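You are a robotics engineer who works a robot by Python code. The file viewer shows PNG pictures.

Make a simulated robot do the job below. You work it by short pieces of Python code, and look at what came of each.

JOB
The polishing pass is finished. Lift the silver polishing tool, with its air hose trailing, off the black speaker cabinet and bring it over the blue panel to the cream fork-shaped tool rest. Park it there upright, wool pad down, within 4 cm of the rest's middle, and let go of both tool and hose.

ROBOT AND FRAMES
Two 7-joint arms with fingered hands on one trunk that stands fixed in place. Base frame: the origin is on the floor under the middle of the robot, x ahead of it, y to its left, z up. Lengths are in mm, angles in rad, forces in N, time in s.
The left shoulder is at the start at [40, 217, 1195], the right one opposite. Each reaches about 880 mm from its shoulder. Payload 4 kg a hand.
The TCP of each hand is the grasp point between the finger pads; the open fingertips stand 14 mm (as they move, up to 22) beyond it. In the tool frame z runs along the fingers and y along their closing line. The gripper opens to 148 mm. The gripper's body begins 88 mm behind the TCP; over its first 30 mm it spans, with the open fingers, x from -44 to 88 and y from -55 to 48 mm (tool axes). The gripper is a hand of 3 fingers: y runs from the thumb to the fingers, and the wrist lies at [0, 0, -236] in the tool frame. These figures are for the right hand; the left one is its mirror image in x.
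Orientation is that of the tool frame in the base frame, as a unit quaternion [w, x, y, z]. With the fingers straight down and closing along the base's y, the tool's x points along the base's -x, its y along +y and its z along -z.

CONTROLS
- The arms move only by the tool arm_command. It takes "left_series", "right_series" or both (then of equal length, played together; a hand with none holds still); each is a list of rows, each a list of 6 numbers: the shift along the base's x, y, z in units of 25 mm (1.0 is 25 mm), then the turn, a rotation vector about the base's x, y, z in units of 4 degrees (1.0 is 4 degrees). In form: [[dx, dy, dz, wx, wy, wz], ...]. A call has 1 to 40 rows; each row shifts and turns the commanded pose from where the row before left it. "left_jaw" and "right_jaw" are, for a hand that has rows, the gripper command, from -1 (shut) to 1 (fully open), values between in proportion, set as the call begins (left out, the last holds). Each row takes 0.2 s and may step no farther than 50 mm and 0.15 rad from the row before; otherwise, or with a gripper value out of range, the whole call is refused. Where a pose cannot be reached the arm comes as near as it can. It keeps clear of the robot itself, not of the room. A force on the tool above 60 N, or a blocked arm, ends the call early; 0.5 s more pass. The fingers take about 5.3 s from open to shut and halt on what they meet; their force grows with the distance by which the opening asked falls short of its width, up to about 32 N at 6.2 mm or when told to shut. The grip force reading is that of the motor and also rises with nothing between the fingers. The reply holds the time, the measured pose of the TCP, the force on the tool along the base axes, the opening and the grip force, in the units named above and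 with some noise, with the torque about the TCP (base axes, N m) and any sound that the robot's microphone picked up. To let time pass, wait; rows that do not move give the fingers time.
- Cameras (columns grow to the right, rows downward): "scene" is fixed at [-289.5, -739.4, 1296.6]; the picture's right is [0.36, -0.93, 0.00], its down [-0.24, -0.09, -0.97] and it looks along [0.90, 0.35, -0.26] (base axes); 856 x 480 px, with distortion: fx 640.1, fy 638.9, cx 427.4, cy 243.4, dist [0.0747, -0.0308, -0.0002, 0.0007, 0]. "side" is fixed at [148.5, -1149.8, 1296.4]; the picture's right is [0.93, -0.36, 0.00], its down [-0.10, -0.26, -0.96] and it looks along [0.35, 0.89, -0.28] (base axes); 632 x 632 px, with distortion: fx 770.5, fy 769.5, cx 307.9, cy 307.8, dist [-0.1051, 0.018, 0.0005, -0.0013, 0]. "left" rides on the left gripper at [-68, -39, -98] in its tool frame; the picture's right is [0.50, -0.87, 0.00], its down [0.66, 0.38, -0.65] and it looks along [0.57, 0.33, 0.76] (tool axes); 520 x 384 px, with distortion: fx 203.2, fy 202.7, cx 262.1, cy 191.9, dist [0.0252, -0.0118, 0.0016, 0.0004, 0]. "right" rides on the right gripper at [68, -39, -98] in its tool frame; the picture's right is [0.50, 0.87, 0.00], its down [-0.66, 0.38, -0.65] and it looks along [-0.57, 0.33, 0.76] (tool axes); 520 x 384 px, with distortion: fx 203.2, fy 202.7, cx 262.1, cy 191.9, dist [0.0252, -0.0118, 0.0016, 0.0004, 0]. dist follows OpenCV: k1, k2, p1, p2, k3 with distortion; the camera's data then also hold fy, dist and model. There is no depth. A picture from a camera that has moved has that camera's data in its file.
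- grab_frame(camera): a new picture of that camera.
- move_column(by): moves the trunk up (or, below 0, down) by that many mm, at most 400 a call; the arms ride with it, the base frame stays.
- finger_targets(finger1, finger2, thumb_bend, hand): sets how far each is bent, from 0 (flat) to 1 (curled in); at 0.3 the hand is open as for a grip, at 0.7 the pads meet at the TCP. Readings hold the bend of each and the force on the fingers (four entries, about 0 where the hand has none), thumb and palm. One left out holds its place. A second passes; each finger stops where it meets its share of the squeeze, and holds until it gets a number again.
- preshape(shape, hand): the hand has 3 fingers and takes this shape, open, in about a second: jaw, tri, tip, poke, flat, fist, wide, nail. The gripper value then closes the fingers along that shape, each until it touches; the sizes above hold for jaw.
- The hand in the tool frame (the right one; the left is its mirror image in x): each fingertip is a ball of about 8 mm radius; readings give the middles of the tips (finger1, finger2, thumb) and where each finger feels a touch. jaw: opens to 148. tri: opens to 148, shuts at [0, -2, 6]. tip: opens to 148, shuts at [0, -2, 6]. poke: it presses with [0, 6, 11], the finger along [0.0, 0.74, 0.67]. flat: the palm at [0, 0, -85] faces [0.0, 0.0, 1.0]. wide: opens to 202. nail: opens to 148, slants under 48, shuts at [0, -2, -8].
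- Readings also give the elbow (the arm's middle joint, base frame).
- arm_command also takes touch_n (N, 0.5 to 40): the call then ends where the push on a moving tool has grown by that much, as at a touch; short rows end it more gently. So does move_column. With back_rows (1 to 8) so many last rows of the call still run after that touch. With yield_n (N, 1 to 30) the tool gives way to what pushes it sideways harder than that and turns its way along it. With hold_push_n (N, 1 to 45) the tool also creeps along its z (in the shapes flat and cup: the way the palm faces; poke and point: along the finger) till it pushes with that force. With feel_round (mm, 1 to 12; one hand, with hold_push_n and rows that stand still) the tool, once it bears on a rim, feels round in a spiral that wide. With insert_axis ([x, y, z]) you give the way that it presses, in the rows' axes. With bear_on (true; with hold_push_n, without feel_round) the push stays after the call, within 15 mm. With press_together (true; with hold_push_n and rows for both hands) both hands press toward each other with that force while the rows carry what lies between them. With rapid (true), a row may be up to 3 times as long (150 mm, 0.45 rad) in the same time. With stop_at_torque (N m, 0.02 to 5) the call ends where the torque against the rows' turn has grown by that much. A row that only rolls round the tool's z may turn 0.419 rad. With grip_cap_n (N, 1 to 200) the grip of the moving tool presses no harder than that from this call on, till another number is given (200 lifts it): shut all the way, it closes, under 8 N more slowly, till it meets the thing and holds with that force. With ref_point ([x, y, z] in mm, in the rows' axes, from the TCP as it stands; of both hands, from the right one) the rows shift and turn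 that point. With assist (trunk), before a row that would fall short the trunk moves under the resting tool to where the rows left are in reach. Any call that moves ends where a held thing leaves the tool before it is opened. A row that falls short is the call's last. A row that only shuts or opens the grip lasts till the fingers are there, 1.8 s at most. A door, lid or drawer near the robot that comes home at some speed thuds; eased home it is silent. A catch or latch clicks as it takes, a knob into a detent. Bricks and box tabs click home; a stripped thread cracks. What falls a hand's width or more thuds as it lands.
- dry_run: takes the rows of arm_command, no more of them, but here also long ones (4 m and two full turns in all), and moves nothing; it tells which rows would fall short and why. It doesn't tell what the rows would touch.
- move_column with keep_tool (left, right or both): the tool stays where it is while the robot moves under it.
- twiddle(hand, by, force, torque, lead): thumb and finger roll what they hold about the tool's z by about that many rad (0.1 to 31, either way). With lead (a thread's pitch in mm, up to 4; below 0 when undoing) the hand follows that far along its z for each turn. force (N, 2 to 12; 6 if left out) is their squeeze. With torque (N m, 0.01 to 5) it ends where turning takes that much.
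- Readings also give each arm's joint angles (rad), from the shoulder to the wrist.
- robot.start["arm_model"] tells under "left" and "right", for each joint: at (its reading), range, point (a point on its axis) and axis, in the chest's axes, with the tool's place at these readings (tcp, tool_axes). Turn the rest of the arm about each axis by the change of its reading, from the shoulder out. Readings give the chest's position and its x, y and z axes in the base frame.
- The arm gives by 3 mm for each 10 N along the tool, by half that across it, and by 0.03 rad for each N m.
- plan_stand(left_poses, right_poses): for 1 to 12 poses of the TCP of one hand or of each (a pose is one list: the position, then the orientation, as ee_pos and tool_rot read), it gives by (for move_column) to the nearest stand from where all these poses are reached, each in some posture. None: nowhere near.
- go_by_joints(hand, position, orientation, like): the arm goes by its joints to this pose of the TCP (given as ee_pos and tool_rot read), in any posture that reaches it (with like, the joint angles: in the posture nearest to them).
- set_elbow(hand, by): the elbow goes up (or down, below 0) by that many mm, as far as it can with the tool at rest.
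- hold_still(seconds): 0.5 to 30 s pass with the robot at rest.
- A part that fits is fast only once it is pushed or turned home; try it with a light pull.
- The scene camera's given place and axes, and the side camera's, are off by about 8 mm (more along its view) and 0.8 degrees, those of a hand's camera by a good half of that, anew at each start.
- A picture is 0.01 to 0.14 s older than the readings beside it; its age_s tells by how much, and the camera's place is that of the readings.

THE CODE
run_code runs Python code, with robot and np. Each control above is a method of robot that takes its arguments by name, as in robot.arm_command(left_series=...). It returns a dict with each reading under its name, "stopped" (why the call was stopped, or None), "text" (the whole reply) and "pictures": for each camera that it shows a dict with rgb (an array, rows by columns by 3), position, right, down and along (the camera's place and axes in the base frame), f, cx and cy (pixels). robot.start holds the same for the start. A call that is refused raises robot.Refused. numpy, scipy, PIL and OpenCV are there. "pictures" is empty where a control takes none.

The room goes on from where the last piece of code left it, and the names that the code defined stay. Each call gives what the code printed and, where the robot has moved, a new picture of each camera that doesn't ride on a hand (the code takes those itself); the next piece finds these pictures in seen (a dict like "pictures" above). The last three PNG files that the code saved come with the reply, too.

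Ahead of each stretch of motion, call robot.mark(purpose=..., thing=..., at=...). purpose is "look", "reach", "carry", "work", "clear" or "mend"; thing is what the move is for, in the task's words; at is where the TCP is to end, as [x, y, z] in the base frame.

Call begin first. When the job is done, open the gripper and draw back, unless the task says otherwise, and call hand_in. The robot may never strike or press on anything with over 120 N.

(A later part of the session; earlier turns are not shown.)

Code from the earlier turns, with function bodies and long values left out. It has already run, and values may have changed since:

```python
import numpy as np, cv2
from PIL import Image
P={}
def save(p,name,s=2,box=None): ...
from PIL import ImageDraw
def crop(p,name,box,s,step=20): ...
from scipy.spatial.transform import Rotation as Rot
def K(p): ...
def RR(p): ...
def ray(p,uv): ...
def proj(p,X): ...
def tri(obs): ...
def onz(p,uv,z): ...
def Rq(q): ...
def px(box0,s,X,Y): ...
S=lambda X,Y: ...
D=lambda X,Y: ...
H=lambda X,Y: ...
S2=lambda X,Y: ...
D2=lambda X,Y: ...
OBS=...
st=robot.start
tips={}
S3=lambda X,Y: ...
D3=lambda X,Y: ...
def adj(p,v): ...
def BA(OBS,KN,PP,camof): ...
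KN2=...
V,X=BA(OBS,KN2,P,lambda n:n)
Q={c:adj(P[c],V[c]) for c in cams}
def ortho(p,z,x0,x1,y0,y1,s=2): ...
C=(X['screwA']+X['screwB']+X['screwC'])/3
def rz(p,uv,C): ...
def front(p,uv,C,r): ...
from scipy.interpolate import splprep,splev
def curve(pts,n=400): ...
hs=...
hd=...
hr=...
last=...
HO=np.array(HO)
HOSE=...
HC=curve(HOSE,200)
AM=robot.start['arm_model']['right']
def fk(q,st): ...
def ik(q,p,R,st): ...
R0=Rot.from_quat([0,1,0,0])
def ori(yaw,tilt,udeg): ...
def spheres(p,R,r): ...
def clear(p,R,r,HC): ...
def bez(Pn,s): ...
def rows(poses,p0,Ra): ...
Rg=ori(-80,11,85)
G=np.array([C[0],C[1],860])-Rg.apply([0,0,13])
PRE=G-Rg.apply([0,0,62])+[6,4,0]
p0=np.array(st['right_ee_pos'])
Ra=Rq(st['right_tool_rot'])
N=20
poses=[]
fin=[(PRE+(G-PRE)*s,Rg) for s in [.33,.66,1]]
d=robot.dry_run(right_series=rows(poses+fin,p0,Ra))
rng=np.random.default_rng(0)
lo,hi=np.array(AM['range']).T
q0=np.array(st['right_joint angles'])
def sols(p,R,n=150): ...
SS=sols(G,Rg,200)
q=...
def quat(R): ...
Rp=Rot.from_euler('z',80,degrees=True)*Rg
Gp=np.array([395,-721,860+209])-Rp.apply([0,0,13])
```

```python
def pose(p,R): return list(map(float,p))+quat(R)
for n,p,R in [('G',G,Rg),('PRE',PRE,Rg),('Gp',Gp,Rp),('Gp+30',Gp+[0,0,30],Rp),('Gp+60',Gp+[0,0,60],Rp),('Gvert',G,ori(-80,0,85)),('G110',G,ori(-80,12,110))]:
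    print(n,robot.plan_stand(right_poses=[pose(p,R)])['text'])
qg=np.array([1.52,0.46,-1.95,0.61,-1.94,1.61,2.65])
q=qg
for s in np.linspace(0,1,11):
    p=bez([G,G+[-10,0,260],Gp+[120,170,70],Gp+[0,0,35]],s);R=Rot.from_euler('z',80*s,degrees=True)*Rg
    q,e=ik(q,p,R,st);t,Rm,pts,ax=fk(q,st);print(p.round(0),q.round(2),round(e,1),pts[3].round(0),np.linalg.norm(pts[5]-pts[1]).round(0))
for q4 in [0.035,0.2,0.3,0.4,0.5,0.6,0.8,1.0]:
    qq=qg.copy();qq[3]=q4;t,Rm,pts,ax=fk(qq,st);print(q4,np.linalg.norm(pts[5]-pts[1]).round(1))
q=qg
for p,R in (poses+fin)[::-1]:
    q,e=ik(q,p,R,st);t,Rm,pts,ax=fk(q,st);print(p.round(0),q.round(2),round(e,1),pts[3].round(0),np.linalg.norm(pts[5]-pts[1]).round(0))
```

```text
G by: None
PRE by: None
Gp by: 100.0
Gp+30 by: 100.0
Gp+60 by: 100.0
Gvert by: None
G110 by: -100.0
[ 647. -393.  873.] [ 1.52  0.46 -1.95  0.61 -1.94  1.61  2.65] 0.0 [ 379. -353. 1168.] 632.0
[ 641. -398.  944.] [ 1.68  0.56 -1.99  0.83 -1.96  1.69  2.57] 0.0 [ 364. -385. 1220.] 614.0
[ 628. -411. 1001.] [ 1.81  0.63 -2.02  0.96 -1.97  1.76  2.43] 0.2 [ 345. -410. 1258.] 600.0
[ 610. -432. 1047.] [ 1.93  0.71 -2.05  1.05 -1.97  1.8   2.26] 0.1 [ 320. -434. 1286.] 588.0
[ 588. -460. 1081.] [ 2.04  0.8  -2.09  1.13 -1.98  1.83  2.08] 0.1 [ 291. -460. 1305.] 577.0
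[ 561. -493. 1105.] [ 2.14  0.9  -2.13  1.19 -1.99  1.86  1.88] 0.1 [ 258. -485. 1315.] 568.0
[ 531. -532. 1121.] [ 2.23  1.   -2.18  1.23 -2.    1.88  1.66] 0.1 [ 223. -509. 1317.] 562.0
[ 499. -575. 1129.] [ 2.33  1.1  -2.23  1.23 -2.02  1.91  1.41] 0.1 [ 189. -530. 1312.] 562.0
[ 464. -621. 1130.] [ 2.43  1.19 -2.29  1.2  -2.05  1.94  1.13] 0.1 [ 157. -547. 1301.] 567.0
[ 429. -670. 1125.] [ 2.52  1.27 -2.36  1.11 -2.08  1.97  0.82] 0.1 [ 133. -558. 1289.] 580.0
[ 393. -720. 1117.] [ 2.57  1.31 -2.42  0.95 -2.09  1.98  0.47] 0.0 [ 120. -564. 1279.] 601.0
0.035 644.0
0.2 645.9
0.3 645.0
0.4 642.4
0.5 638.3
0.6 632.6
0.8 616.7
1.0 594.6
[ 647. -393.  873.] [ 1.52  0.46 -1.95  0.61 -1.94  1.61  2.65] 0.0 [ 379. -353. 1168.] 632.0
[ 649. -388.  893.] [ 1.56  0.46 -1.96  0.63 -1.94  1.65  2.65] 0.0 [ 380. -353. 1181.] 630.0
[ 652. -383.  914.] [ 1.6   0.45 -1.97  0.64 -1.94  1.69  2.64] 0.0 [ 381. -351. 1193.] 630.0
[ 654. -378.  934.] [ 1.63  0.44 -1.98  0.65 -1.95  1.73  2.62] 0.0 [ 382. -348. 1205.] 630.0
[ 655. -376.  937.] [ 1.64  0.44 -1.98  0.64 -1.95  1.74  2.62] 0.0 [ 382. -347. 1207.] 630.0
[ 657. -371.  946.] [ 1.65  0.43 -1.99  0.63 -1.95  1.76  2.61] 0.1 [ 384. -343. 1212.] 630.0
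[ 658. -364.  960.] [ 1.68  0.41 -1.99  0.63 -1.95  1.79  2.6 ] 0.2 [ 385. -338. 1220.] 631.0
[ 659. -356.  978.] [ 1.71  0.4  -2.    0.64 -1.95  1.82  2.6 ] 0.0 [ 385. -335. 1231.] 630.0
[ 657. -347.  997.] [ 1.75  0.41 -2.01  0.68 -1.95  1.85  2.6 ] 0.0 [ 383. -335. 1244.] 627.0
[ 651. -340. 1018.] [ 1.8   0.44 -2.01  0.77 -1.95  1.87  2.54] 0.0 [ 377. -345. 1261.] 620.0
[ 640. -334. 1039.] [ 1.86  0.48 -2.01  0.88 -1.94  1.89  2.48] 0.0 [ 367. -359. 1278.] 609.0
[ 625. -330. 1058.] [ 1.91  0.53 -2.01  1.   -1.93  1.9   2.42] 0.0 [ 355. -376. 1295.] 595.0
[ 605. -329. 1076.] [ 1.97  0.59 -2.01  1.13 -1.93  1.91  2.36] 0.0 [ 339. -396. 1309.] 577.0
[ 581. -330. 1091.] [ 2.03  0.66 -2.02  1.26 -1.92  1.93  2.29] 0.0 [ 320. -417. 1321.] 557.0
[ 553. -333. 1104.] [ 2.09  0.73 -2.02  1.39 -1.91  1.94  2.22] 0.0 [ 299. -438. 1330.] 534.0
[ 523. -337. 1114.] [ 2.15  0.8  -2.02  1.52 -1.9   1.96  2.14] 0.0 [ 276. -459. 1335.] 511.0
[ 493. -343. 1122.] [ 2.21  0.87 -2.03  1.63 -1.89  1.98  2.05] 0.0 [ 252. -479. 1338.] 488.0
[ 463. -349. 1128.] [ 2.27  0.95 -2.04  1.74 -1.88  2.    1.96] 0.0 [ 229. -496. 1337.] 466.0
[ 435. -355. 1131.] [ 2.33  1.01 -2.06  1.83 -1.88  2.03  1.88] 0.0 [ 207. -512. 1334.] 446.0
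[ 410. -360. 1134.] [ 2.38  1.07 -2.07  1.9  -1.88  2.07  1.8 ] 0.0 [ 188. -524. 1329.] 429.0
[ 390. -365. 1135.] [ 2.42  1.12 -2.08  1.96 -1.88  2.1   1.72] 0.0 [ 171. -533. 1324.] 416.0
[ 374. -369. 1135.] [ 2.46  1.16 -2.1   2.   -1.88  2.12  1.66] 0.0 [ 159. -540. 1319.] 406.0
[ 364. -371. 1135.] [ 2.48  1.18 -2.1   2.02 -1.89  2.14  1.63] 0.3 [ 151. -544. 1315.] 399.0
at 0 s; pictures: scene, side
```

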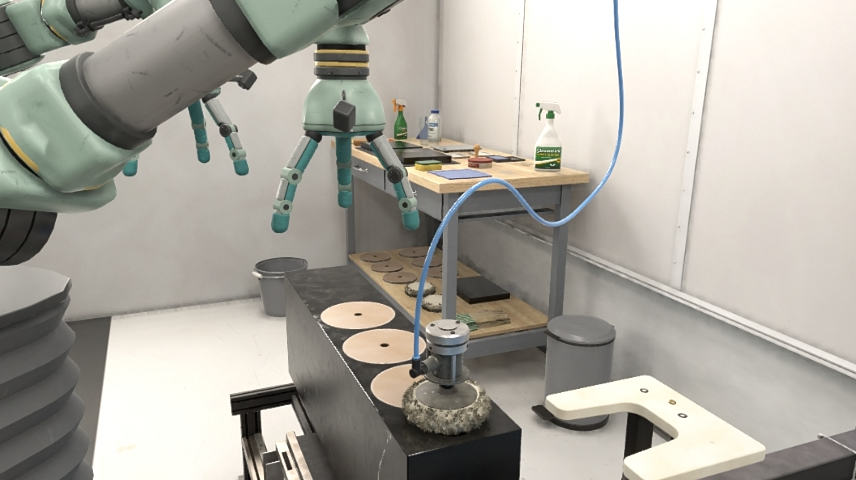

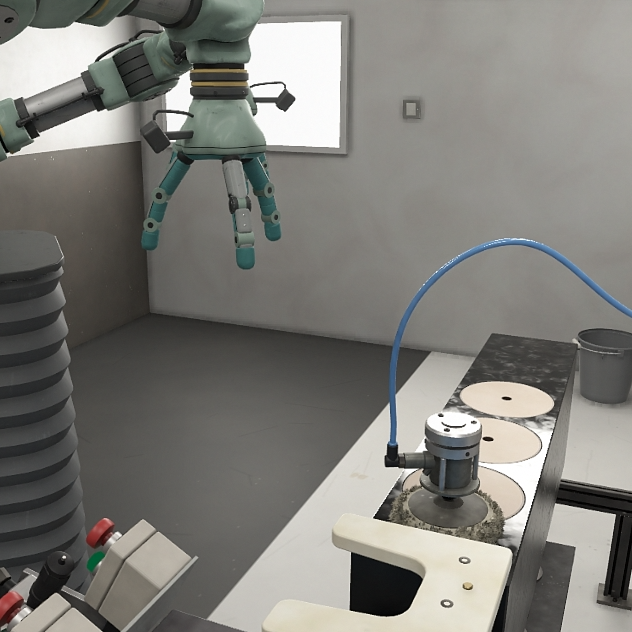

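```python
Rg=ori(-80,12,105)
G=np.array([C[0],C[1],860])-Rg.apply([0,0,13]); print(G)
PRE=G+[5,16,62]
FORK=np.array([[399,-605],[507,-711],[386,-833],[278,-726]],float)
FP=np.array([np.r_[FORK[0]+(FORK[1]-FORK[0])*a+(FORK[3]-FORK[0])*b,929] for a in np.linspace(0,1,8) for b in np.linspace(0,1,8)])
def evalpath(q1,show=False):
    T=[];mh=1e9;mf=1e9;mt=0
    for s in np.linspace(0,1,21):
        t,Rm,pts,ax=fk(q0+(q1-q0)*s,st);R=Rot.from_matrix(Rm);T.append(t)
        c=clear(t,R,82,HC);mh=min(mh,c[0][0])
        f=min(np.min(np.linalg.norm(FP-cc,axis=1))-rr for n,cc,rr in spheres(t,R,82));mf=min(mf,f)
        tl=np.degrees(np.arccos(-Rm[2,2]/np.linalg.norm(Rm[:,2])));mt=max(mt,tl)
        if show:print(t.round(0),round(tl),c[0],round(f),pts[3].round(0))
    T=np.array(T);u=T[-1]-T[0];L=np.linalg.norm(u);u/=L
    dev=np.max(np.linalg.norm((T-T[0])-np.outer(np.clip((T-T[0])@u,0,L),u),axis=1))
    return dict(dev=round(dev),sink=round(min(T[0,2],T[-1,2])-T[:,2].min()),hose=mh,fork=round(mf),tilt=round(mt),L=round(np.linalg.norm(np.diff(T,axis=0),axis=1).sum()),L0=round(L))
for p,yaw in [([400,-380,1100],-20),([450,-360,1080],-35),([480,-340,1060],-45),([480,-340,1120],-45),([520,-310,1060],-55),([420,-400,1060],-30)]:
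    R=ori(yaw,12*abs(yaw)/80,105)
    for q3 in [-1.8,-2.1,-2.35,-2.5]:
        q=np.array([2.2,0.9,q3,1.7,-1.8,1.9,2.0])
        for _ in range(30):
            q[2]=q3;q,e=ik(q,np.array(p,float),R,st)
        print(p,q.round(2),round(e,1),evalpath(q))
```

```text
[ 646.18040001 -393.25784589  872.71591881]
[400, -380, 1100] [ 2.12  1.18 -1.8   1.97 -2.1   2.22  1.92] 0.0 {'dev': 110, 'sink': 51, 'hose': 96, 'fork': 165, 'tilt': 17, 'L': 294, 'L0': 60}
[400, -380, 1100] [ 2.35  1.14 -2.1   1.97 -1.95  2.04  1.99] 0.0 {'dev': 104, 'sink': 58, 'hose': 96, 'fork': 168, 'tilt': 21, 'L': 309, 'L0': 60}
[400, -380, 1100] [ 2.52  1.08 -2.35  1.97 -1.81  1.87  2.04] 0.0 {'dev': 99, 'sink': 64, 'hose': 96, 'fork': 171, 'tilt': 25, 'L': 333, 'L0': 60}
[400, -380, 1100] [ 2.62  1.03 -2.5   1.97 -1.71  1.75  2.06] 0.0 {'dev': 95, 'sink': 69, 'hose': 96, 'fork': 172, 'tilt': 27, 'L': 354, 'L0': 60}
[450, -360, 1080] [ 2.02  1.04 -1.8   1.86 -2.12  2.12  2.24] 0.0 {'dev': 116, 'sink': 55, 'hose': 45, 'fork': 157, 'tilt': 19, 'L': 342, 'L0': 112}
[450, -360, 1080] [ 2.23  1.   -2.1   1.86 -1.93  1.9   2.33] 0.0 {'dev': 110, 'sink': 63, 'hose': 45, 'fork': 162, 'tilt': 24, 'L': 358, 'L0': 112}
[450, -360, 1080] [ 2.39  0.93 -2.35  1.86 -1.76  1.71  2.37] 0.0 {'dev': 105, 'sink': 70, 'hose': 45, 'fork': 167, 'tilt': 28, 'L': 386, 'L0': 112}
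[450, -360, 1080] [ 2.48  0.87 -2.5   1.86 -1.64  1.59  2.39] 0.0 {'dev': 104, 'sink': 75, 'hose': 45, 'fork': 169, 'tilt': 31, 'L': 411, 'L0': 112}
[480, -340, 1060] [ 1.95  0.95 -1.8   1.79 -2.13  2.05  2.48] 0.0 {'dev': 122, 'sink': 56, 'hose': 24, 'fork': 155, 'tilt': 20, 'L': 379, 'L0': 150}
[480, -340, 1060] [ 2.15  0.9  -2.1   1.79 -1.92  1.82  2.57] 0.0 {'dev': 115, 'sink': 62, 'hose': 24, 'fork': 161, 'tilt': 25, 'L': 394, 'L0': 150}
[480, -340, 1060] [ 2.3   0.83 -2.35  1.79 -1.73  1.62  2.61] 0.0 {'dev': 110, 'sink': 70, 'hose': 24, 'fork': 165, 'tilt': 30, 'L': 424, 'L0': 150}
[480, -340, 1060] [ 2.38  0.76 -2.5   1.79 -1.6   1.49  2.63] 0.0 {'dev': 114, 'sink': 74, 'hose': 24, 'fork': 168, 'tilt': 33, 'L': 451, 'L0': 150}
[480, -340, 1120] [ 2.07  0.91 -1.8   1.72 -2.12  2.19  2.35] 0.0 {'dev': 113, 'sink': 87, 'hose': 45, 'fork': 159, 'tilt': 22, 'L': 384, 'L0': 129}
[480, -340, 1120] [ 2.27  0.87 -2.1   1.72 -1.88  1.95  2.45] 0.0 {'dev': 109, 'sink': 94, 'hose': 53, 'fork': 166, 'tilt': 28, 'L': 400, 'L0': 129}
[480, -340, 1120] [ 2.41  0.79 -2.35  1.72 -1.68  1.74  2.49] 0.0 {'dev': 115, 'sink': 101, 'hose': 53, 'fork': 170, 'tilt': 32, 'L': 430, 'L0': 129}
[480, -340, 1120] [ 2.49  0.73 -2.5   1.72 -1.55  1.62  2.49] 0.0 {'dev': 130, 'sink': 106, 'hose': 53, 'fork': 173, 'tilt': 36, 'L': 456, 'L0': 129}
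[520, -310, 1060] [ 1.92  0.81 -1.8   1.65 -2.13  2.03  2.66] 0.0 {'dev': 131, 'sink': 69, 'hose': 27, 'fork': 151, 'tilt': 23, 'L': 433, 'L0': 192}
[520, -310, 1060] [ 2.11  0.76 -2.1   1.65 -1.88  1.78  2.75] 0.0 {'dev': 123, 'sink': 76, 'hose': 40, 'fork': 159, 'tilt': 29, 'L': 448, 'L0': 192}
[520, -310, 1060] [ 2.24  0.68 -2.35  1.65 -1.66  1.57  2.79] 0.0 {'dev': 119, 'sink': 83, 'hose': 40, 'fork': 165, 'tilt': 34, 'L': 479, 'L0': 192}
[520, -310, 1060] [ 2.32  0.61 -2.5   1.65 -1.52  1.44  2.79] 0.0 {'dev': 134, 'sink': 87, 'hose': 40, 'fork': 169, 'tilt': 38, 'L': 508, 'L0': 192}
[420, -400, 1060] [ 2.01  1.19 -1.8   1.93 -2.16  2.13  2.09] 0.0 {'dev': 112, 'sink': 37, 'hose': 59, 'fork': 147, 'tilt': 15, 'L': 310, 'L0': 107}
[420, -400, 1060] [ 2.23  1.16 -2.1   1.93 -2.01  1.95  2.16] 0.0 {'dev': 106, 'sink': 45, 'hose': 59, 'fork': 154, 'tilt': 19, 'L': 325, 'L0': 107}
[420, -400, 1060] [ 2.41  1.1  -2.35  1.93 -1.88  1.79  2.21] 0.0 {'dev': 100, 'sink': 52, 'hose': 59, 'fork': 159, 'tilt': 23, 'L': 348, 'L0': 107}
[420, -400, 1060] [ 2.5   1.05 -2.5   1.93 -1.78  1.67  2.24] 0.0 {'dev': 95, 'sink': 57, 'hose': 58, 'fork': 162, 'tilt': 25, 'L': 369, 'L0': 107}
at 0 s; pictures: none, as the robot has not moved
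```

```python
def viaq(p,R,q3):
    q=np.array([2.2,0.9,q3,1.7,-1.8,1.9,2.0])
    for _ in range(30):
        q[2]=q3;q,e=ik(q,np.array(p,float),R,st)
    return q
for p,yaw in [([450,-330,1000],-40),([470,-320,1000],-45),([440,-340,1010],-40),([460,-320,990],-50)]:
    R=ori(yaw,12*abs(yaw)/80,105)
    for q3 in [-1.8,-2.0]:
        q=viaq(p,R,q3); print(p,q.round(2),evalpath(q))
VIA=np.array([450,-330,1005.]);Rv=ori(-42,6,105);qv=viaq(VIA,Rv,-1.95);print(evalpath(qv,True))
def arc(p0,Ra,N=14):
    out=[]
    for i in range(1,N+1):
        s=i/N; s=0.35*s+0.65*s*s*(3-2*s)
        p=bez([p0,[545,-270,990],[668,-270,955],PRE],s)
        out.append((p,Rot.from_rotvec((Rg*Ra.inv()).as_rotvec()*min(1,s/0.9))*Ra))
    return out
q=qv
for i,(p,R) in enumerate(arc(VIA,Rv)+[(PRE+(G-PRE)*s,Rg) for s in [.33,.66,1]]):
    q,e=ik(q,p,R,st); t,Rm,pts,ax=fk(q,st)
    fa=min(np.min(np.linalg.norm(HC-(pts[4]+(pts[5]-pts[4])*s),axis=1)) for s in np.linspace(0,1,10))
    lh=min(np.min(np.linalg.norm(np.array([tips['left'][2]+[0,0,k] for k in (0,50,100)]+[[514,-118,1261]])-(pts[3]+(pts[5]-pts[3])*s),axis=1)) for s in np.linspace(0,1,10))
    print(p.round(0),q.round(2),round(e,1),pts[3].round(0),round(fa),round(lh),clear(p,R,max(62,82-2.8*i),HC))
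```

```text
[450, -330, 1000] [ 1.83  1.01 -1.8   1.96 -2.15  1.92  2.57] {'dev': 119, 'sink': 26, 'hose': 38, 'fork': 159, 'tilt': 17, 'L': 363, 'L0': 173}
[450, -330, 1000] [ 1.98  0.99 -2.    1.96 -2.03  1.78  2.64] {'dev': 114, 'sink': 30, 'hose': 38, 'fork': 162, 'tilt': 20, 'L': 370, 'L0': 173}
[470, -320, 1000] [ 1.82  0.95 -1.8   1.89 -2.15  1.92  2.66] {'dev': 123, 'sink': 31, 'hose': 30, 'fork': 157, 'tilt': 19, 'L': 385, 'L0': 187}
[470, -320, 1000] [ 1.96  0.92 -2.    1.89 -2.02  1.77  2.72] {'dev': 118, 'sink': 35, 'hose': 30, 'fork': 160, 'tilt': 22, 'L': 392, 'L0': 187}
[440, -340, 1010] [ 1.86  1.05 -1.8   1.98 -2.15  1.95  2.55] {'dev': 117, 'sink': 27, 'hose': 41, 'fork': 162, 'tilt': 16, 'L': 348, 'L0': 157}
[440, -340, 1010] [ 2.01  1.02 -2.    1.98 -2.04  1.82  2.61] {'dev': 113, 'sink': 31, 'hose': 41, 'fork': 164, 'tilt': 19, 'L': 356, 'L0': 157}
[460, -320, 990] [ 1.8   0.96 -1.8   1.94 -2.18  1.91  2.79] {'dev': 123, 'sink': 27, 'hose': 29, 'fork': 161, 'tilt': 17, 'L': 381, 'L0': 189}
[460, -320, 990] [ 1.95  0.94 -2.    1.94 -2.06  1.76  2.85] {'dev': 117, 'sink': 30, 'hose': 29, 'fork': 165, 'tilt': 20, 'L': 388, 'L0': 189}
[ 356. -370. 1140.] 0 (171, 'f2') 244 [ 120. -521. 1382.]
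[ 348. -394. 1135.] 2 (162, 'f2') 228 [  97. -533. 1370.]
[ 340. -415. 1126.] 4 (160, 'f2') 215 [  78. -544. 1354.]
[ 334. -431. 1115.] 6 (161, 'f2') 202 [  62. -554. 1335.]
[ 329. -441. 1100.] 8 (163, 'f2') 191 [  50. -563. 1314.]
[ 326. -447. 1084.] 10 (164, 'f2') 181 [  43. -569. 1292.]
[ 325. -448. 1067.] 12 (163, 'f2') 172 [  41. -575. 1270.]
[ 328. -445. 1050.] 15 (159, 'f2') 167 [  43. -579. 1249.]
[ 332. -437. 1033.] 16 (152, 'f2') 163 [  50. -581. 1228.]
[ 339. -426. 1018.] 18 (142, 'f2') 163 [  61. -582. 1210.]
[ 348. -413. 1005.] 19 (130, 'f2') 166 [  75. -581. 1195.]
[ 357. -398.  994.] 20 (118, 'f2') 172 [  92. -579. 1184.]
[ 368. -382.  986.] 20 (106, 'f2') 179 [ 111. -575. 1176.]
[ 378. -367.  980.] 19 (94, 'f2') 187 [ 132. -570. 1173.]
[ 389. -352.  976.] 17 (85, 'f2') 196 [ 153. -564. 1174.]
[ 399. -340.  975.] 15 (77, 'f2') 205 [ 174. -557. 1179.]
[ 410. -330.  976.] 12 (71, 'f2') 211 [ 195. -548. 1190.]
[ 420. -323.  979.] 9 (65, 'f2') 215 [ 213. -539. 1204.]
[ 430. -321.  985.] 4 (57, 'f2') 216 [ 229. -529. 1222.]
[ 440. -323.  993.] 0 (48, 'f2') 215 [ 242. -518. 1244.]
[ 450. -330. 1005.] 6 (37, 'f2') 213 [ 251. -507. 1269.]
{'dev': 116, 'sink': 30, 'hose': 37, 'fork': 163, 'tilt': 20, 'L': 366, 'L0': 169}
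[ 460. -324. 1003.] [ 1.94  0.96 -1.94  1.92 -2.06  1.82  2.68] 0.3 [ 261. -500. 1269.] 240 139 [(33, 'f2'), (106, 'body-105'), (125, 'body-130')]
[ 475. -316. 1001.] [ 1.92  0.92 -1.93  1.87 -2.06  1.81  2.72] 0.0 [ 274. -489. 1269.] 235 131 [(33, 'f2'), (99, 'body-105'), (118, 'body-130')]
[ 495. -307.  997.] [ 1.89  0.86 -1.92  1.8  -2.06  1.8   2.75] 0.0 [ 290. -475. 1267.] 228 127 [(35, 'f2'), (92, 'body-105'), (111, 'body-130')]
[ 518. -299.  992.] [ 1.86  0.8  -1.92  1.71 -2.06  1.79  2.79] 0.0 [ 306. -459. 1264.] 219 126 [(42, 'f2'), (84, 'body-105'), (98, 'th')]
[ 543. -293.  986.] [ 1.83  0.74 -1.91  1.6  -2.06  1.78  2.82] 0.0 [ 322. -441. 1260.] 210 132 [(54, 'f2'), (79, 'body-105'), (80, 'th')]
[ 568. -290.  979.] [ 1.8   0.68 -1.9   1.48 -2.06  1.77  2.83] 0.0 [ 337. -423. 1254.] 200 142 [(63, 'th'), (67, 'f2'), (75, 'body-105')]
[ 593. -291.  972.] [ 1.76  0.62 -1.9   1.35 -2.06  1.75  2.84] 0.0 [ 350. -406. 1247.] 189 151 [(49, 'th'), (72, 'body-105'), (79, 'f2')]
[ 614. -297.  964.] [ 1.74  0.58 -1.9   1.23 -2.06  1.74  2.84] 0.0 [ 359. -391. 1239.] 178 159 [(40, 'th'), (70, 'body-105'), (85, 'body-130')]
[ 631. -306.  957.] [ 1.71  0.54 -1.9   1.11 -2.06  1.73  2.84] 0.0 [ 367. -379. 1231.] 167 165 [(32, 'th'), (66, 'body-105'), (79, 'body-130')]
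[ 643. -320.  951.] [ 1.68  0.52 -1.9   1.01 -2.06  1.72  2.84] 0.0 [ 371. -372. 1224.] 155 171 [(24, 'th'), (59, 'body-105'), (71, 'body-130')]
[ 650. -336.  945.] [ 1.67  0.51 -1.9   0.94 -2.06  1.71  2.84] 0.0 [ 372. -369. 1218.] 142 177 [(16, 'th'), (51, 'body-105'), (61, 'body-130')]
[ 653. -352.  940.] [ 1.65  0.52 -1.9   0.9  -2.06  1.7   2.84] 0.0 [ 372. -371. 1213.] 130 185 [(9, 'th'), (41, 'body-105'), (49, 'body-130')]
[ 652. -367.  937.] [ 1.64  0.53 -1.9   0.88 -2.06  1.68  2.81] 0.3 [ 370. -376. 1210.] 118 194 [(8, 'th'), (32, 'body-105'), (38, 'body-130')]
[ 651. -377.  935.] [ 1.64  0.55 -1.9   0.87 -2.05  1.68  2.79] 0.1 [ 367. -381. 1209.] 110 201 [(9, 'th'), (25, 'body-105'), (29, 'body-130')]
[ 650. -383.  914.] [ 1.6   0.55 -1.89  0.86 -2.05  1.64  2.8 ] 0.0 [ 366. -383. 1196.] 94 204 [(9, 'th'), (24, 'body-105'), (27, 'body-130')]
[ 648. -388.  894.] [ 1.56  0.55 -1.88  0.85 -2.05  1.6   2.81] 0.0 [ 366. -384. 1184.] 79 206 [(11, 'th'), (22, 'body-105'), (27, 'body-130')]
[ 646. -393.  873.] [ 1.52  0.55 -1.87  0.82 -2.05  1.56  2.81] 0.0 [ 365. -384. 1171.] 64 209 [(13, 'th'), (19, 'body-105'), (21, 'body-236')]
at 0 s; pictures: none, as the robot has not moved
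```

```python
VIA=np.array([450,-325,1005.]);Rv=ori(-40,6,105);qv=viaq(VIA,Rv,-1.95)
robot.mark(purpose='reach',thing='silver polishing tool',at=[float(v) for v in G])
r=robot.go_by_joints(hand='right',position=[float(v) for v in VIA],orientation=quat(Rv),like=[float(v) for v in qv])
print(r['text'])
def snap(tag,cs=('scene','side','right')):
    for c in cs:
        g=robot.grab_frame(camera=c); P[c+tag]=g['pictures'][c]; Q[c+tag]=adj(P[c+tag],V[c]); ST[tag]=g
ST={}
snap('1'); save(P['right1'],'a.png',2)
rw=rows(arc(np.array(r['right_ee_pos']),Rq(r['right_tool_rot']))+[(PRE+(G-PRE)*s,Rg) for s in [.33,.66,1]],np.array(r['right_ee_pos']),Rq(r['right_tool_rot']))
print(robot.dry_run(right_series=rw)['text'])
```

```text
time: 6.0
left_ee_pos: [445.9, -79.3, 1162.0]
left_tool_rot: [-0.001, 0.001, 1.0, 0.001]
left_force: [-0.3, 0.5, 0.4]
left_torque: [0.0, -0.03, -0.04]
left_grip_width: 148.1
left_gripper_force: 0.1
left_shape: jaw
left_bend: [0.3, 0.3, 0.3]
left_finger forces: [0.0, 0.0, 0.0, 0.0, 0.0, 0.0]
left_fingertips: [[-71.0, 40.8, 6.1], [71.3, 40.0, 5.9], [-0.1, -82.7, 6.3]]
left_joint angles: [1.925, -0.005, -1.382, 1.375, -2.079, 2.279, -0.944]
left_elbow: [382.5, 184.0, 1326.4]
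right_ee_pos: [449.6, -325.2, 1003.5]
right_tool_rot: [0.027, 0.342, 0.938, -0.041]
right_force: [1.0, 0.6, 1.3]
right_torque: [-0.02, 0.02, 0.02]
right_grip_width: 148.1
right_gripper_force: 0.1
right_shape: jaw
right_bend: [0.3, 0.3, 0.3]
right_finger forces: [0.1, 0.0, 0.1, 0.0, 0.0, 0.0]
right_fingertips: [[70.8, 41.4, 5.7], [-70.7, 41.9, 6.3], [0.2, -81.9, 6.0]]
right_joint angles: [1.936, 0.991, -1.906, 1.977, -2.072, 1.861, 2.632]
right_elbow: [253.3, -504.7, 1264.5]
trunk travel left (down, up): [-366.0, 140.0]
chest position: [5.0, -2.8, 1192.9]
chest axes: [[1.0, 0.0, -0.0044], [0.0, 1.0, 0.0019], [0.0044, -0.0019, 1.0]]
every row is in reach
right fingertips at the last pose, as now bent (base frame): [[676.0, -319.0, 854.0], [700.0, -455.0, 884.0], [567.0, -409.0, 867.0]]
at 6 s; pictures: scene, side, a.png
```

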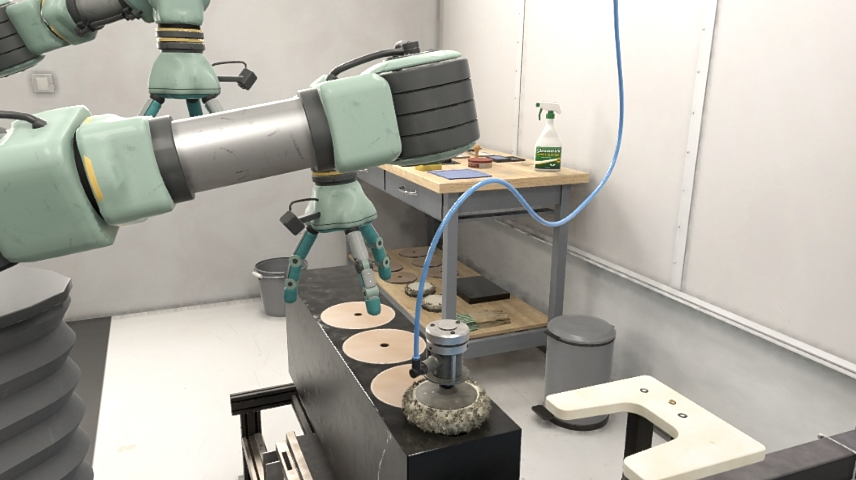

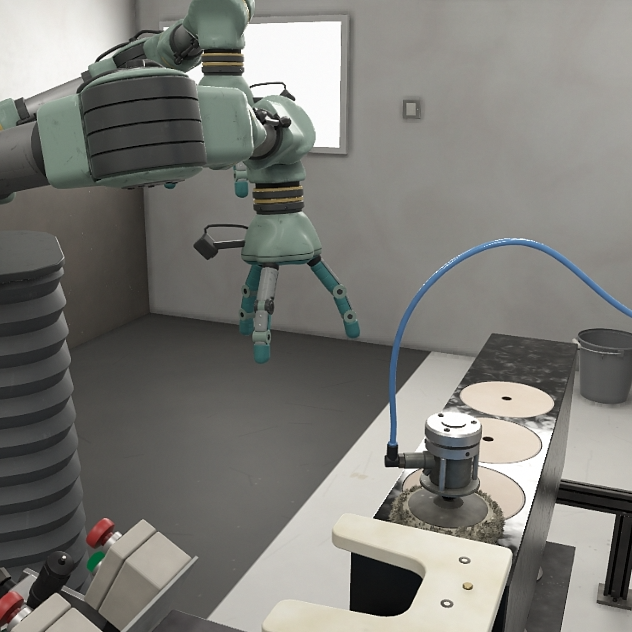

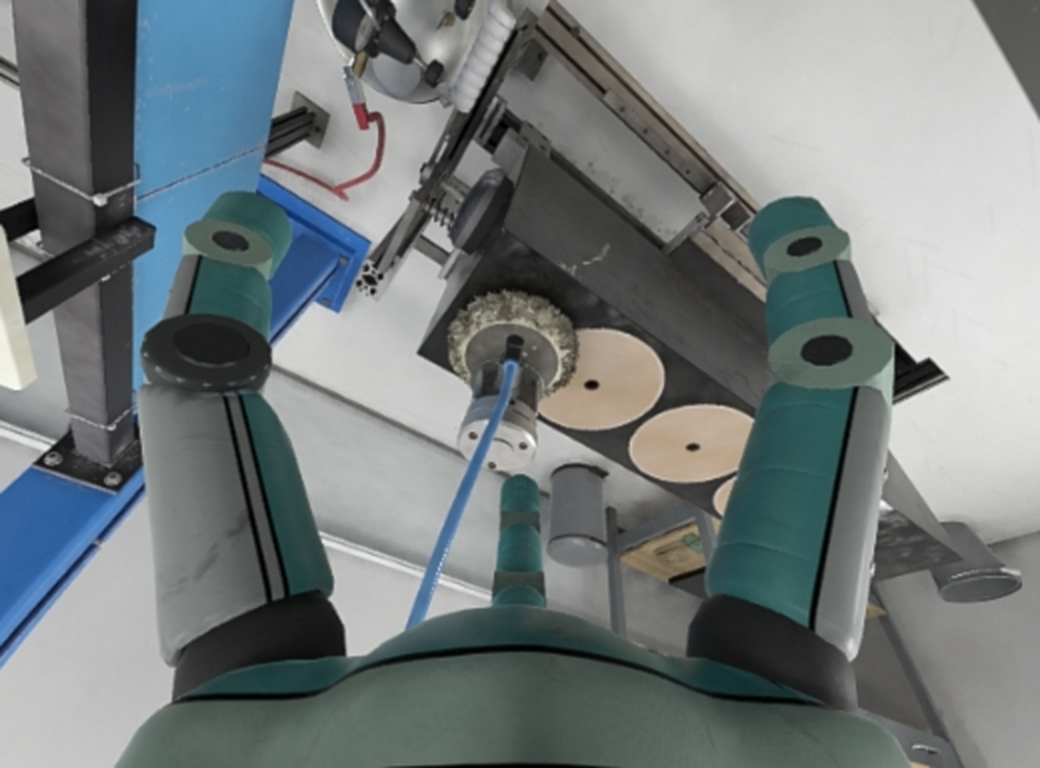

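```python
def over(p,pts,name,box,s):
    crop(p,name,box,s); im=Image.open(name); d=ImageDraw.Draw(im)
    for u,v in proj(p,pts):
        x=(u-box[0]+.5)*s;y=(v-box[1]+.5)*s; d.line([x-5,y,x+5,y],fill='lime');d.line([x,y-5,x,y+5],fill='lime')
    im.save(name)
def rtips(g): return Rq(g['right_tool_rot']).apply(g['right_fingertips'])+g['right_ee_pos']
over(Q['right1'],[X[k] for k in ['screwA','screwB','screwC','hosebase','disc2','cabL','cabR']],'a.png',(190,100,370,250),7)
over(Q['scene1'],rtips(ST['1']),'b.png',(270,240,410,330),7)
over(Q['side1'],rtips(ST['1']),'c.png',(230,290,380,380),7)
print(onz(Q['right1'],(185,120),0),onz(Q['right1'],(170,155),0))
print(tri([(Q['right1'],(184.5,139)),(Q['right'],(145.5,92.5))]))
```

```text
Traceback (most recent call last):
  File "code14", line 9, in <module>
    over(Q['scene1'],rtips(ST['1']),'b.png',(270,240,410,330),7)
                     ~~~~~^^^^^^^^^
  File "code14", line 7, in rtips
    def rtips(g): return Rq(g['right_tool_rot']).apply(g['right_fingertips'])+g['right_ee_pos']
                            ~^^^^^^^^^^^^^^^^^^
KeyError: 'right_tool_rot'
at 6 s; pictures: a.png
```

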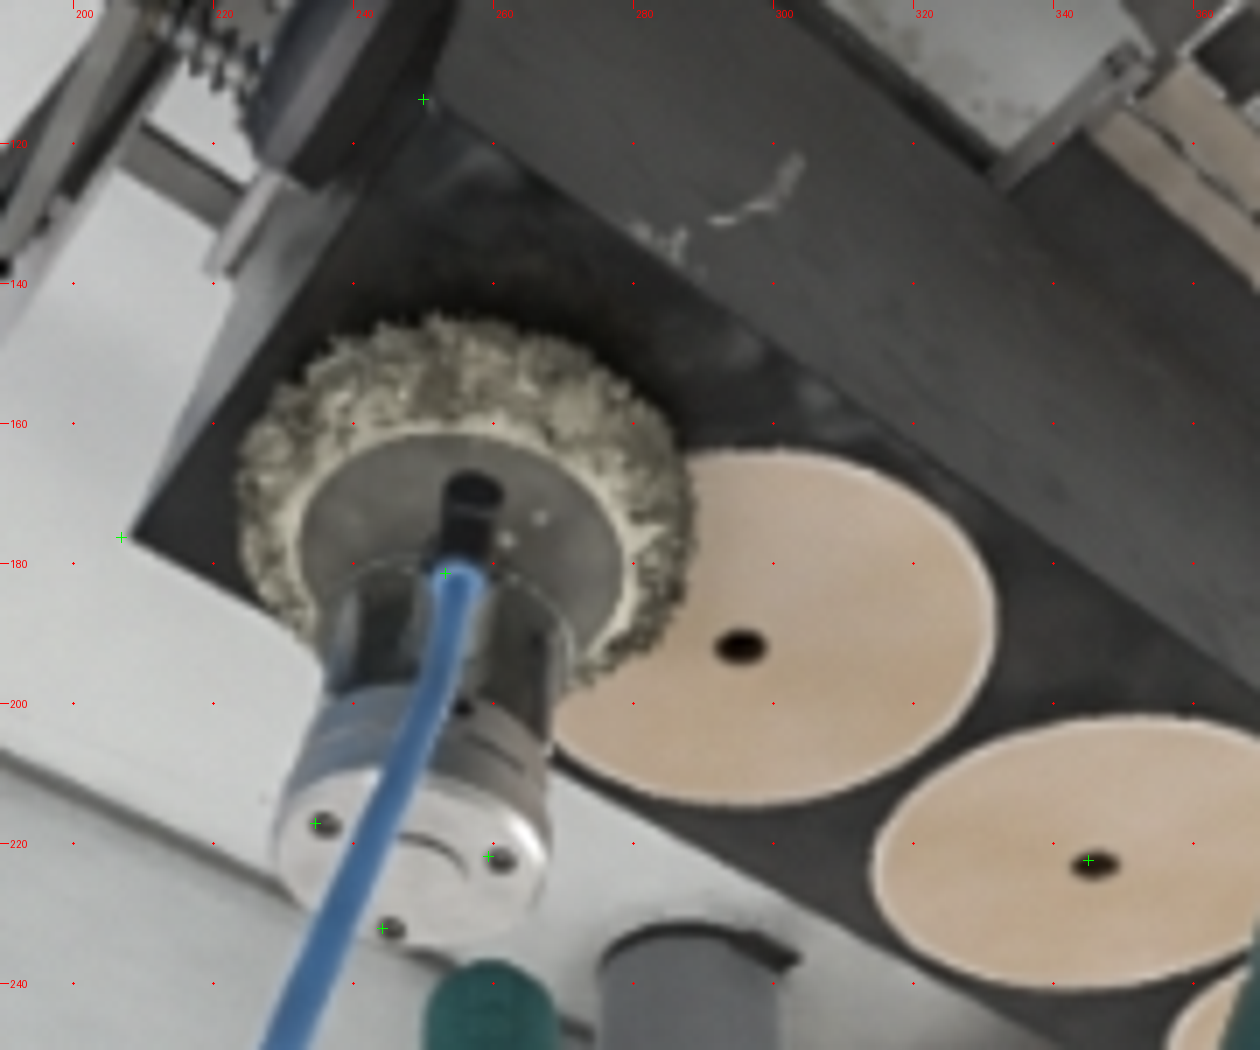

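```python
cur=lambda r:(np.array(r['right_ee_pos']),Rq(r['right_tool_rot']))
def show(r):
    print('stopped',r['stopped'])
    print('\n'.join(l for l in r['text'].splitlines() if not l.startswith('left')))
PRE=G+[7,16,62]
r=robot.arm_command(right_series=rows(arc(VIA,Rv,13),VIA,Rv),right_jaw=0.42)
show(r); snap('2'); save(P['right2'],'a.png',2)
over(Q['scene2'],rtips(r),'b.png',(340,140,560,400),4)
over(Q['side2'],rtips(r),'c.png',(330,200,600,520),4)
```

```text
stopped None
time: 9.2
right_ee_pos: [654.6, -378.4, 933.7]
right_tool_rot: [0.087, 0.639, 0.762, -0.057]
right_force: [-0.2, 0.1, 0.2]
right_torque: [-0.01, -0.02, -0.01]
right_grip_width: 105.1
right_gripper_force: 0.0
right_shape: jaw
right_bend: [0.42, 0.42, 0.42]
right_finger forces: [0.1, 0.0, 0.0, 0.0, 0.0, 0.0]
right_fingertips: [[51.7, 29.6, 6.7], [-52.5, 30.0, 6.7], [-0.4, -61.0, 6.1]]
right_joint angles: [1.628, 0.562, -1.836, 0.899, -2.121, 1.714, 2.789]
right_elbow: [362.3, -388.7, 1207.2]
right joints allow a turn about the tool's z of: [0.524, -5.76]
trunk travel left (down, up): [-366.0, 140.0]
chest position: [5.6, -1.8, 1193.3]
chest axes: [[1.0, 0.0001, -0.0053], [0.0, 1.0, 0.0017], [0.0053, -0.0017, 1.0]]
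at 9 s; pictures: scene, side, a.png, b.png, c.png
```

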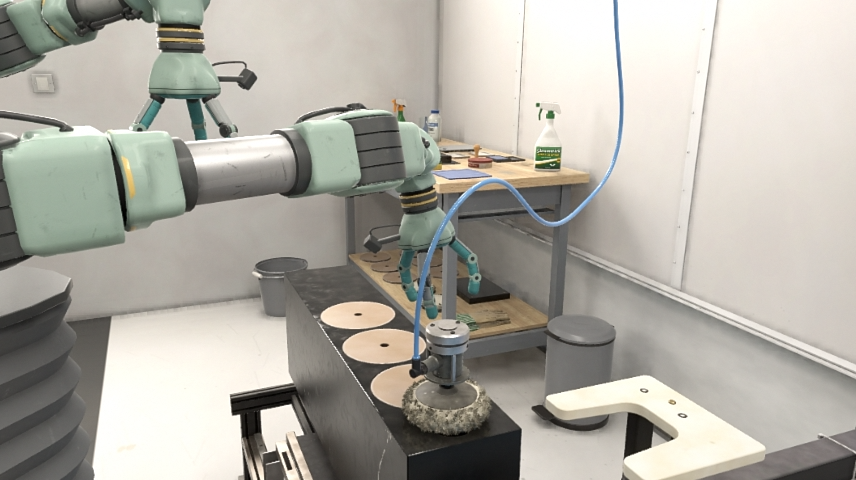

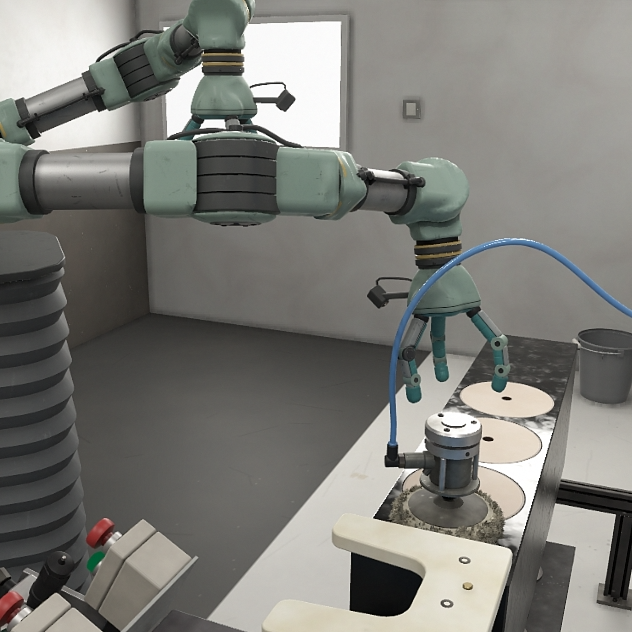

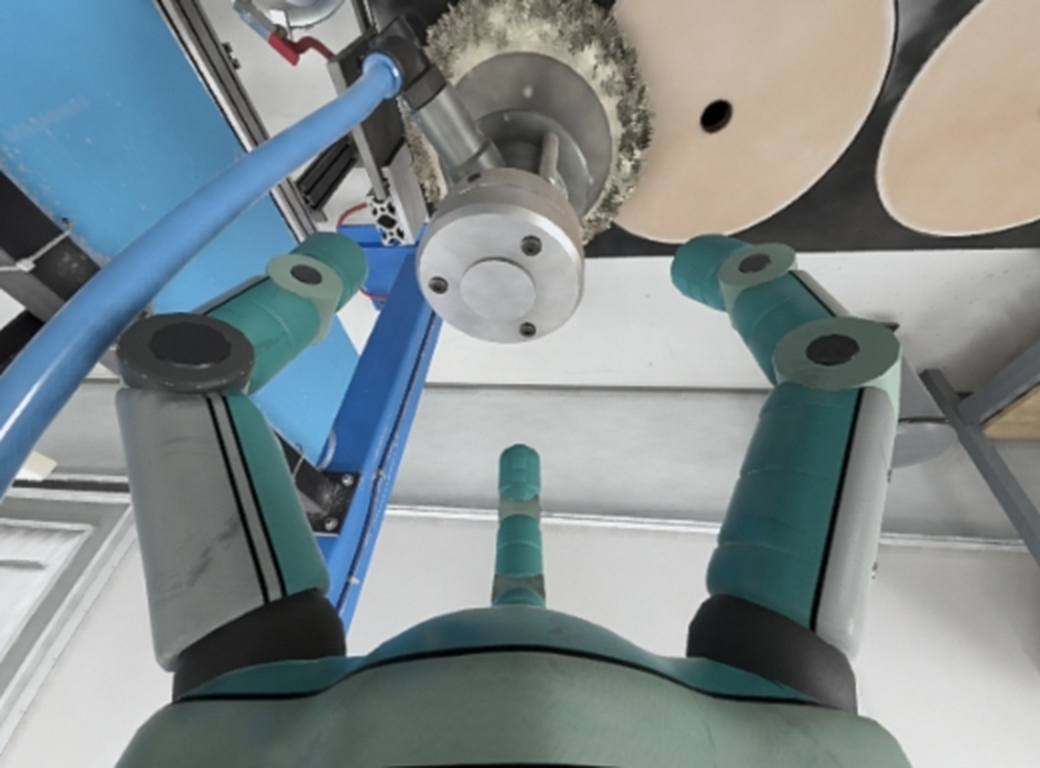

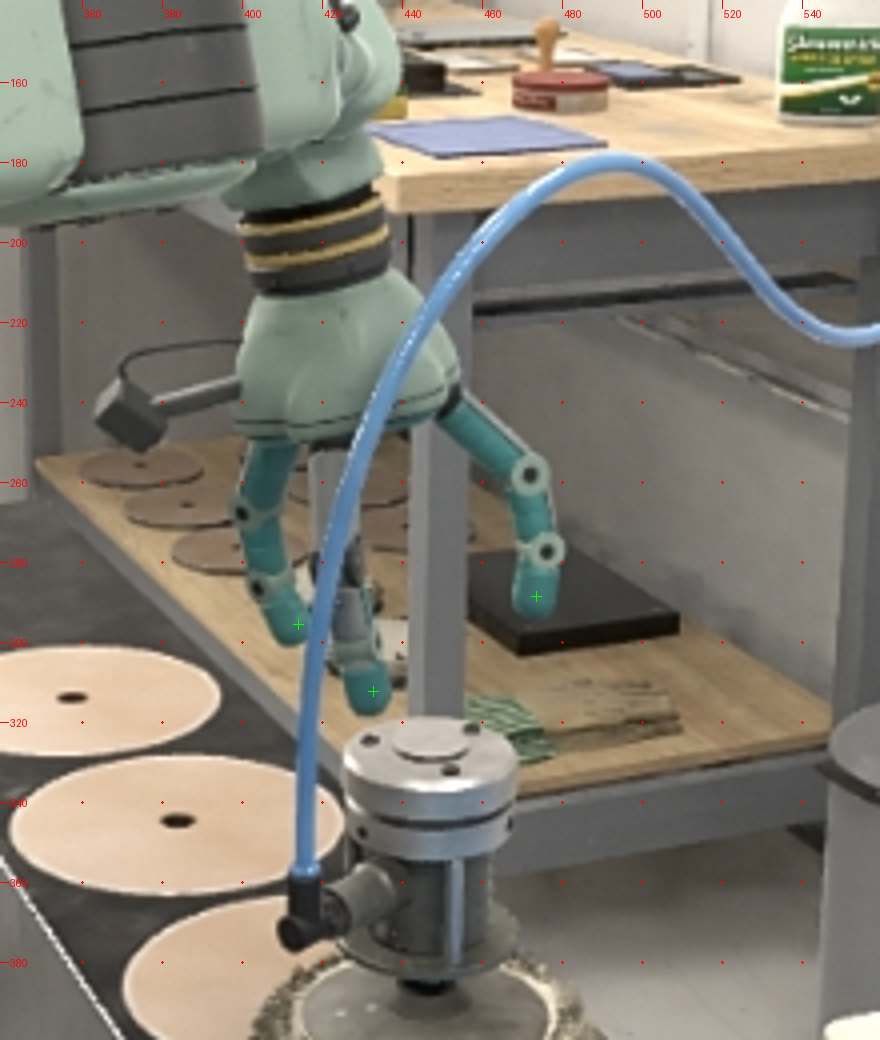

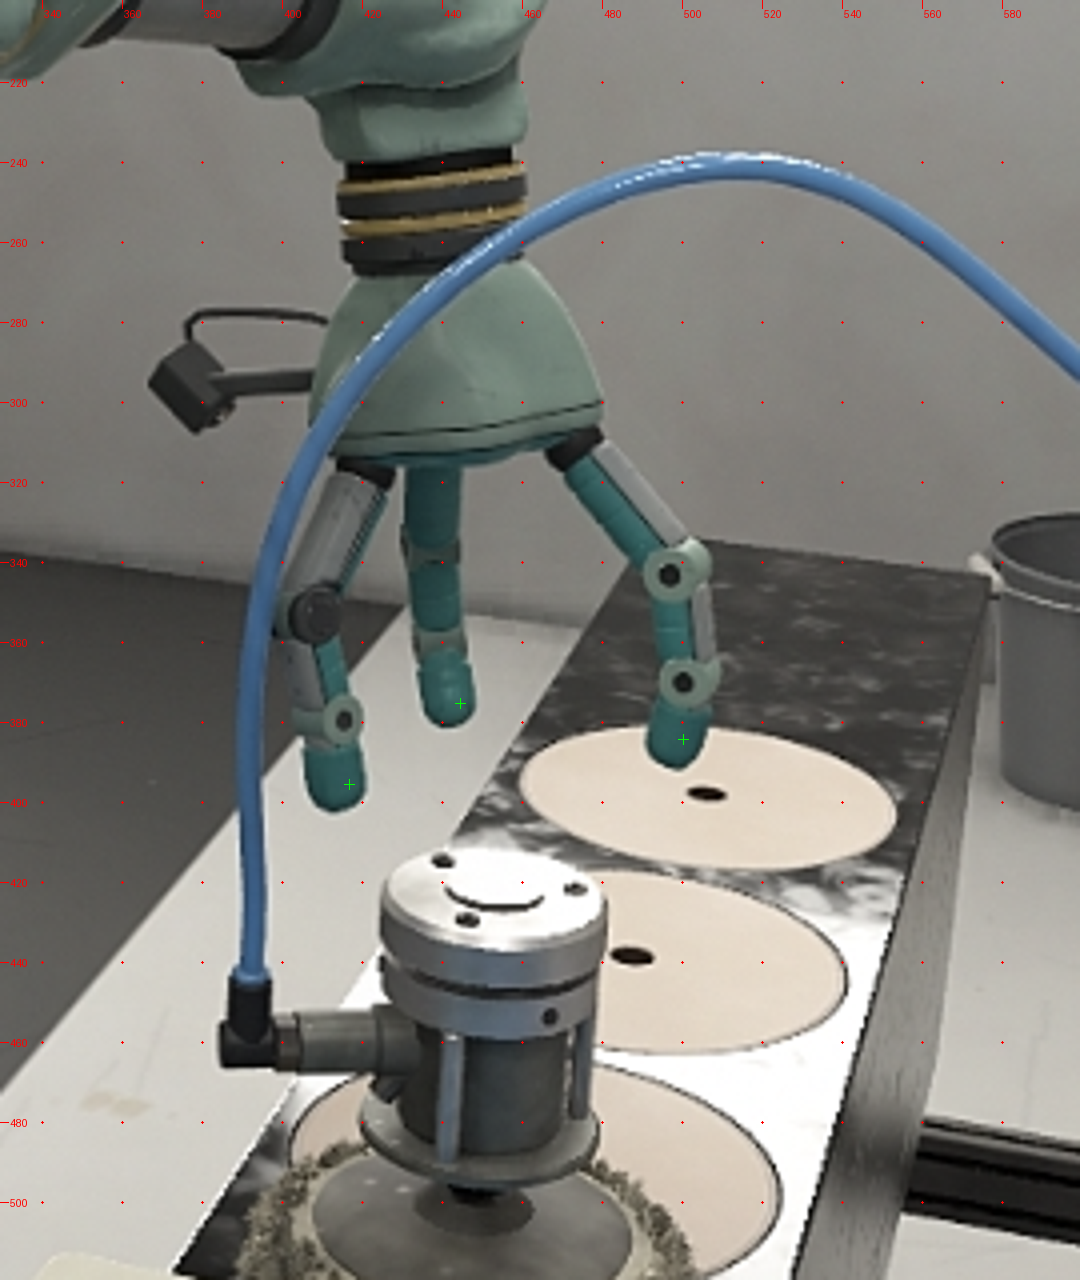

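```python
H1=lambda X,Y:px((190,100),7,X,Y); H2=lambda X,Y:px((0,0),2,X,Y)
for k,a,b in [('screwA',(325,824),(438,285)),('screwB',(391,928),(528,329)),('screwC',(501,860),(531,245)),('hosebase',(457,575),(382,76)),('disc2',(1094,865),None),('cabR',(128,538),None)]:
    OBS[k]['right1']=H1(*a)
    if b: OBS[k]['right2']=H2(*b)
OBS['disc1']={'right':H(568,540),'right1':H1(740,647),'right2':H2(716,116)}
t2=rtips(r)
S4=lambda X,Y:px((340,140),4,X,Y); D4=lambda X,Y:px((330,200),4,X,Y)
KN3=KN2+[('scene',t2[0],S4(293,622)),('scene',t2[1],S4(534,595)),('scene',t2[2],S4(369,692)),('side',t2[0],D4(450,703)),('side',t2[1],D4(675,742)),('side',t2[2],D4(337,783))]
PP={k:P[k] for k in ['scene','side','right','right1','right2']}
V,X=BA(OBS,KN3,PP,lambda n:n.rstrip('0123456789'))
for n in P:
    c=n.rstrip('0123456789')
    if c in V: Q[n]=adj(P[n],V[c])
C=(X['screwA']+X['screwB']+X['screwC'])/3; print(C)
```

```text
cost 29.804461285814444 134
scene [-6.7 -3.9 11.9] [0.35 0.25 0.84]
side [ -2.4   0.8 -11.4] [ 0.06 -0.64  0.17]
right [ 2.2  1.  -5.2] [ 0.55 -0.15  0.14]
screwA [ 631.1 -413.   883. ] [0.6 0.6 0.7]
screwB [ 675.6 -406.3  882.8] [0.7 0.6 0.7]
screwC [ 647.6 -371.3  882.9] [0.6 0.6 0.7]
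hosebase [ 578.3 -372.2  854.2] [0.6 0.5 0.7]
disc2 [ 870.8 -176.3  718.9] [2.5 1.7 2. ]
disc3 [1007.9  -38.8  717.4] [4.9 3.9 3.1]
cabL [ 520.  -383.7  717.1] [2.1 1.1 2. ]
cabR [ 660.4 -526.9  719. ] [1.7 0.9 1.6]
w1 [ 460.5 -713.4  928.9] [1.9 1.1 1.5]
w2 [ 417.9 -755.7  929.1] [2.  1.1 1.6]
bolt [ 443.3 -744.3  930.1] [2.  1.1 1.6]
disc1 [ 732.9 -312.8  720.5] [2.1 0.7 3.6]
[-1.3 -0.8  1.5  0.7  0.5  1.6 -0.5  0.2 -1.4  0.1 -1.2  0.3  0.8  0.3
 -1.2  2.  -0.5  0.5  0.3  0.1 -0.1  0.   0.9 -0.1 -0.5  0.4  0.1 -0.
 -0.2  0.6 -0.1  0.   1.  -0.2 -0.3  0.1  0.1  0.7 -0.2 -0.1  0.2 -0.2
 -1.  -0.2  0.2 -0.2  1.   0.1  1.   0.6 -0.4  1.3 -1.3  1.6 -0.1 -1.5
  0.3 -0.5  0.3 -0.1  1.5 -0.2 -0.4 -0.7 -0.  -0.3 -0.   0.3  0.2 -0.
  0.4 -0.  -0.2  0.3  0.   0.2 -0.3  0.3 -0.  -0.1 -0.   0.1 -0.1 -0.2
 -0.   0.2 -0.  -0.  -0.   0.   0.5  0.1 -1.   0.   0.3 -0.1  0.7 -1.1
 -0.9  0.1 -0.8 -0.  -0.2  0.2  0.4 -0.4 -0.7  0.6  0.7 -1.  -0.9  0.1
 -0.3  0.2 -1.6  0.2  1.3  0.1  2.   0.7  0.4 -0.3  0.1  0.9 -0.9  0.6
 -0.1  0.  -0.5 -0.2 -1.4 -0.6  0.3 -0.2]
[ 651.39848559 -396.85596597  882.90461966]
at 9 s; pictures: none, as the robot has not moved
```

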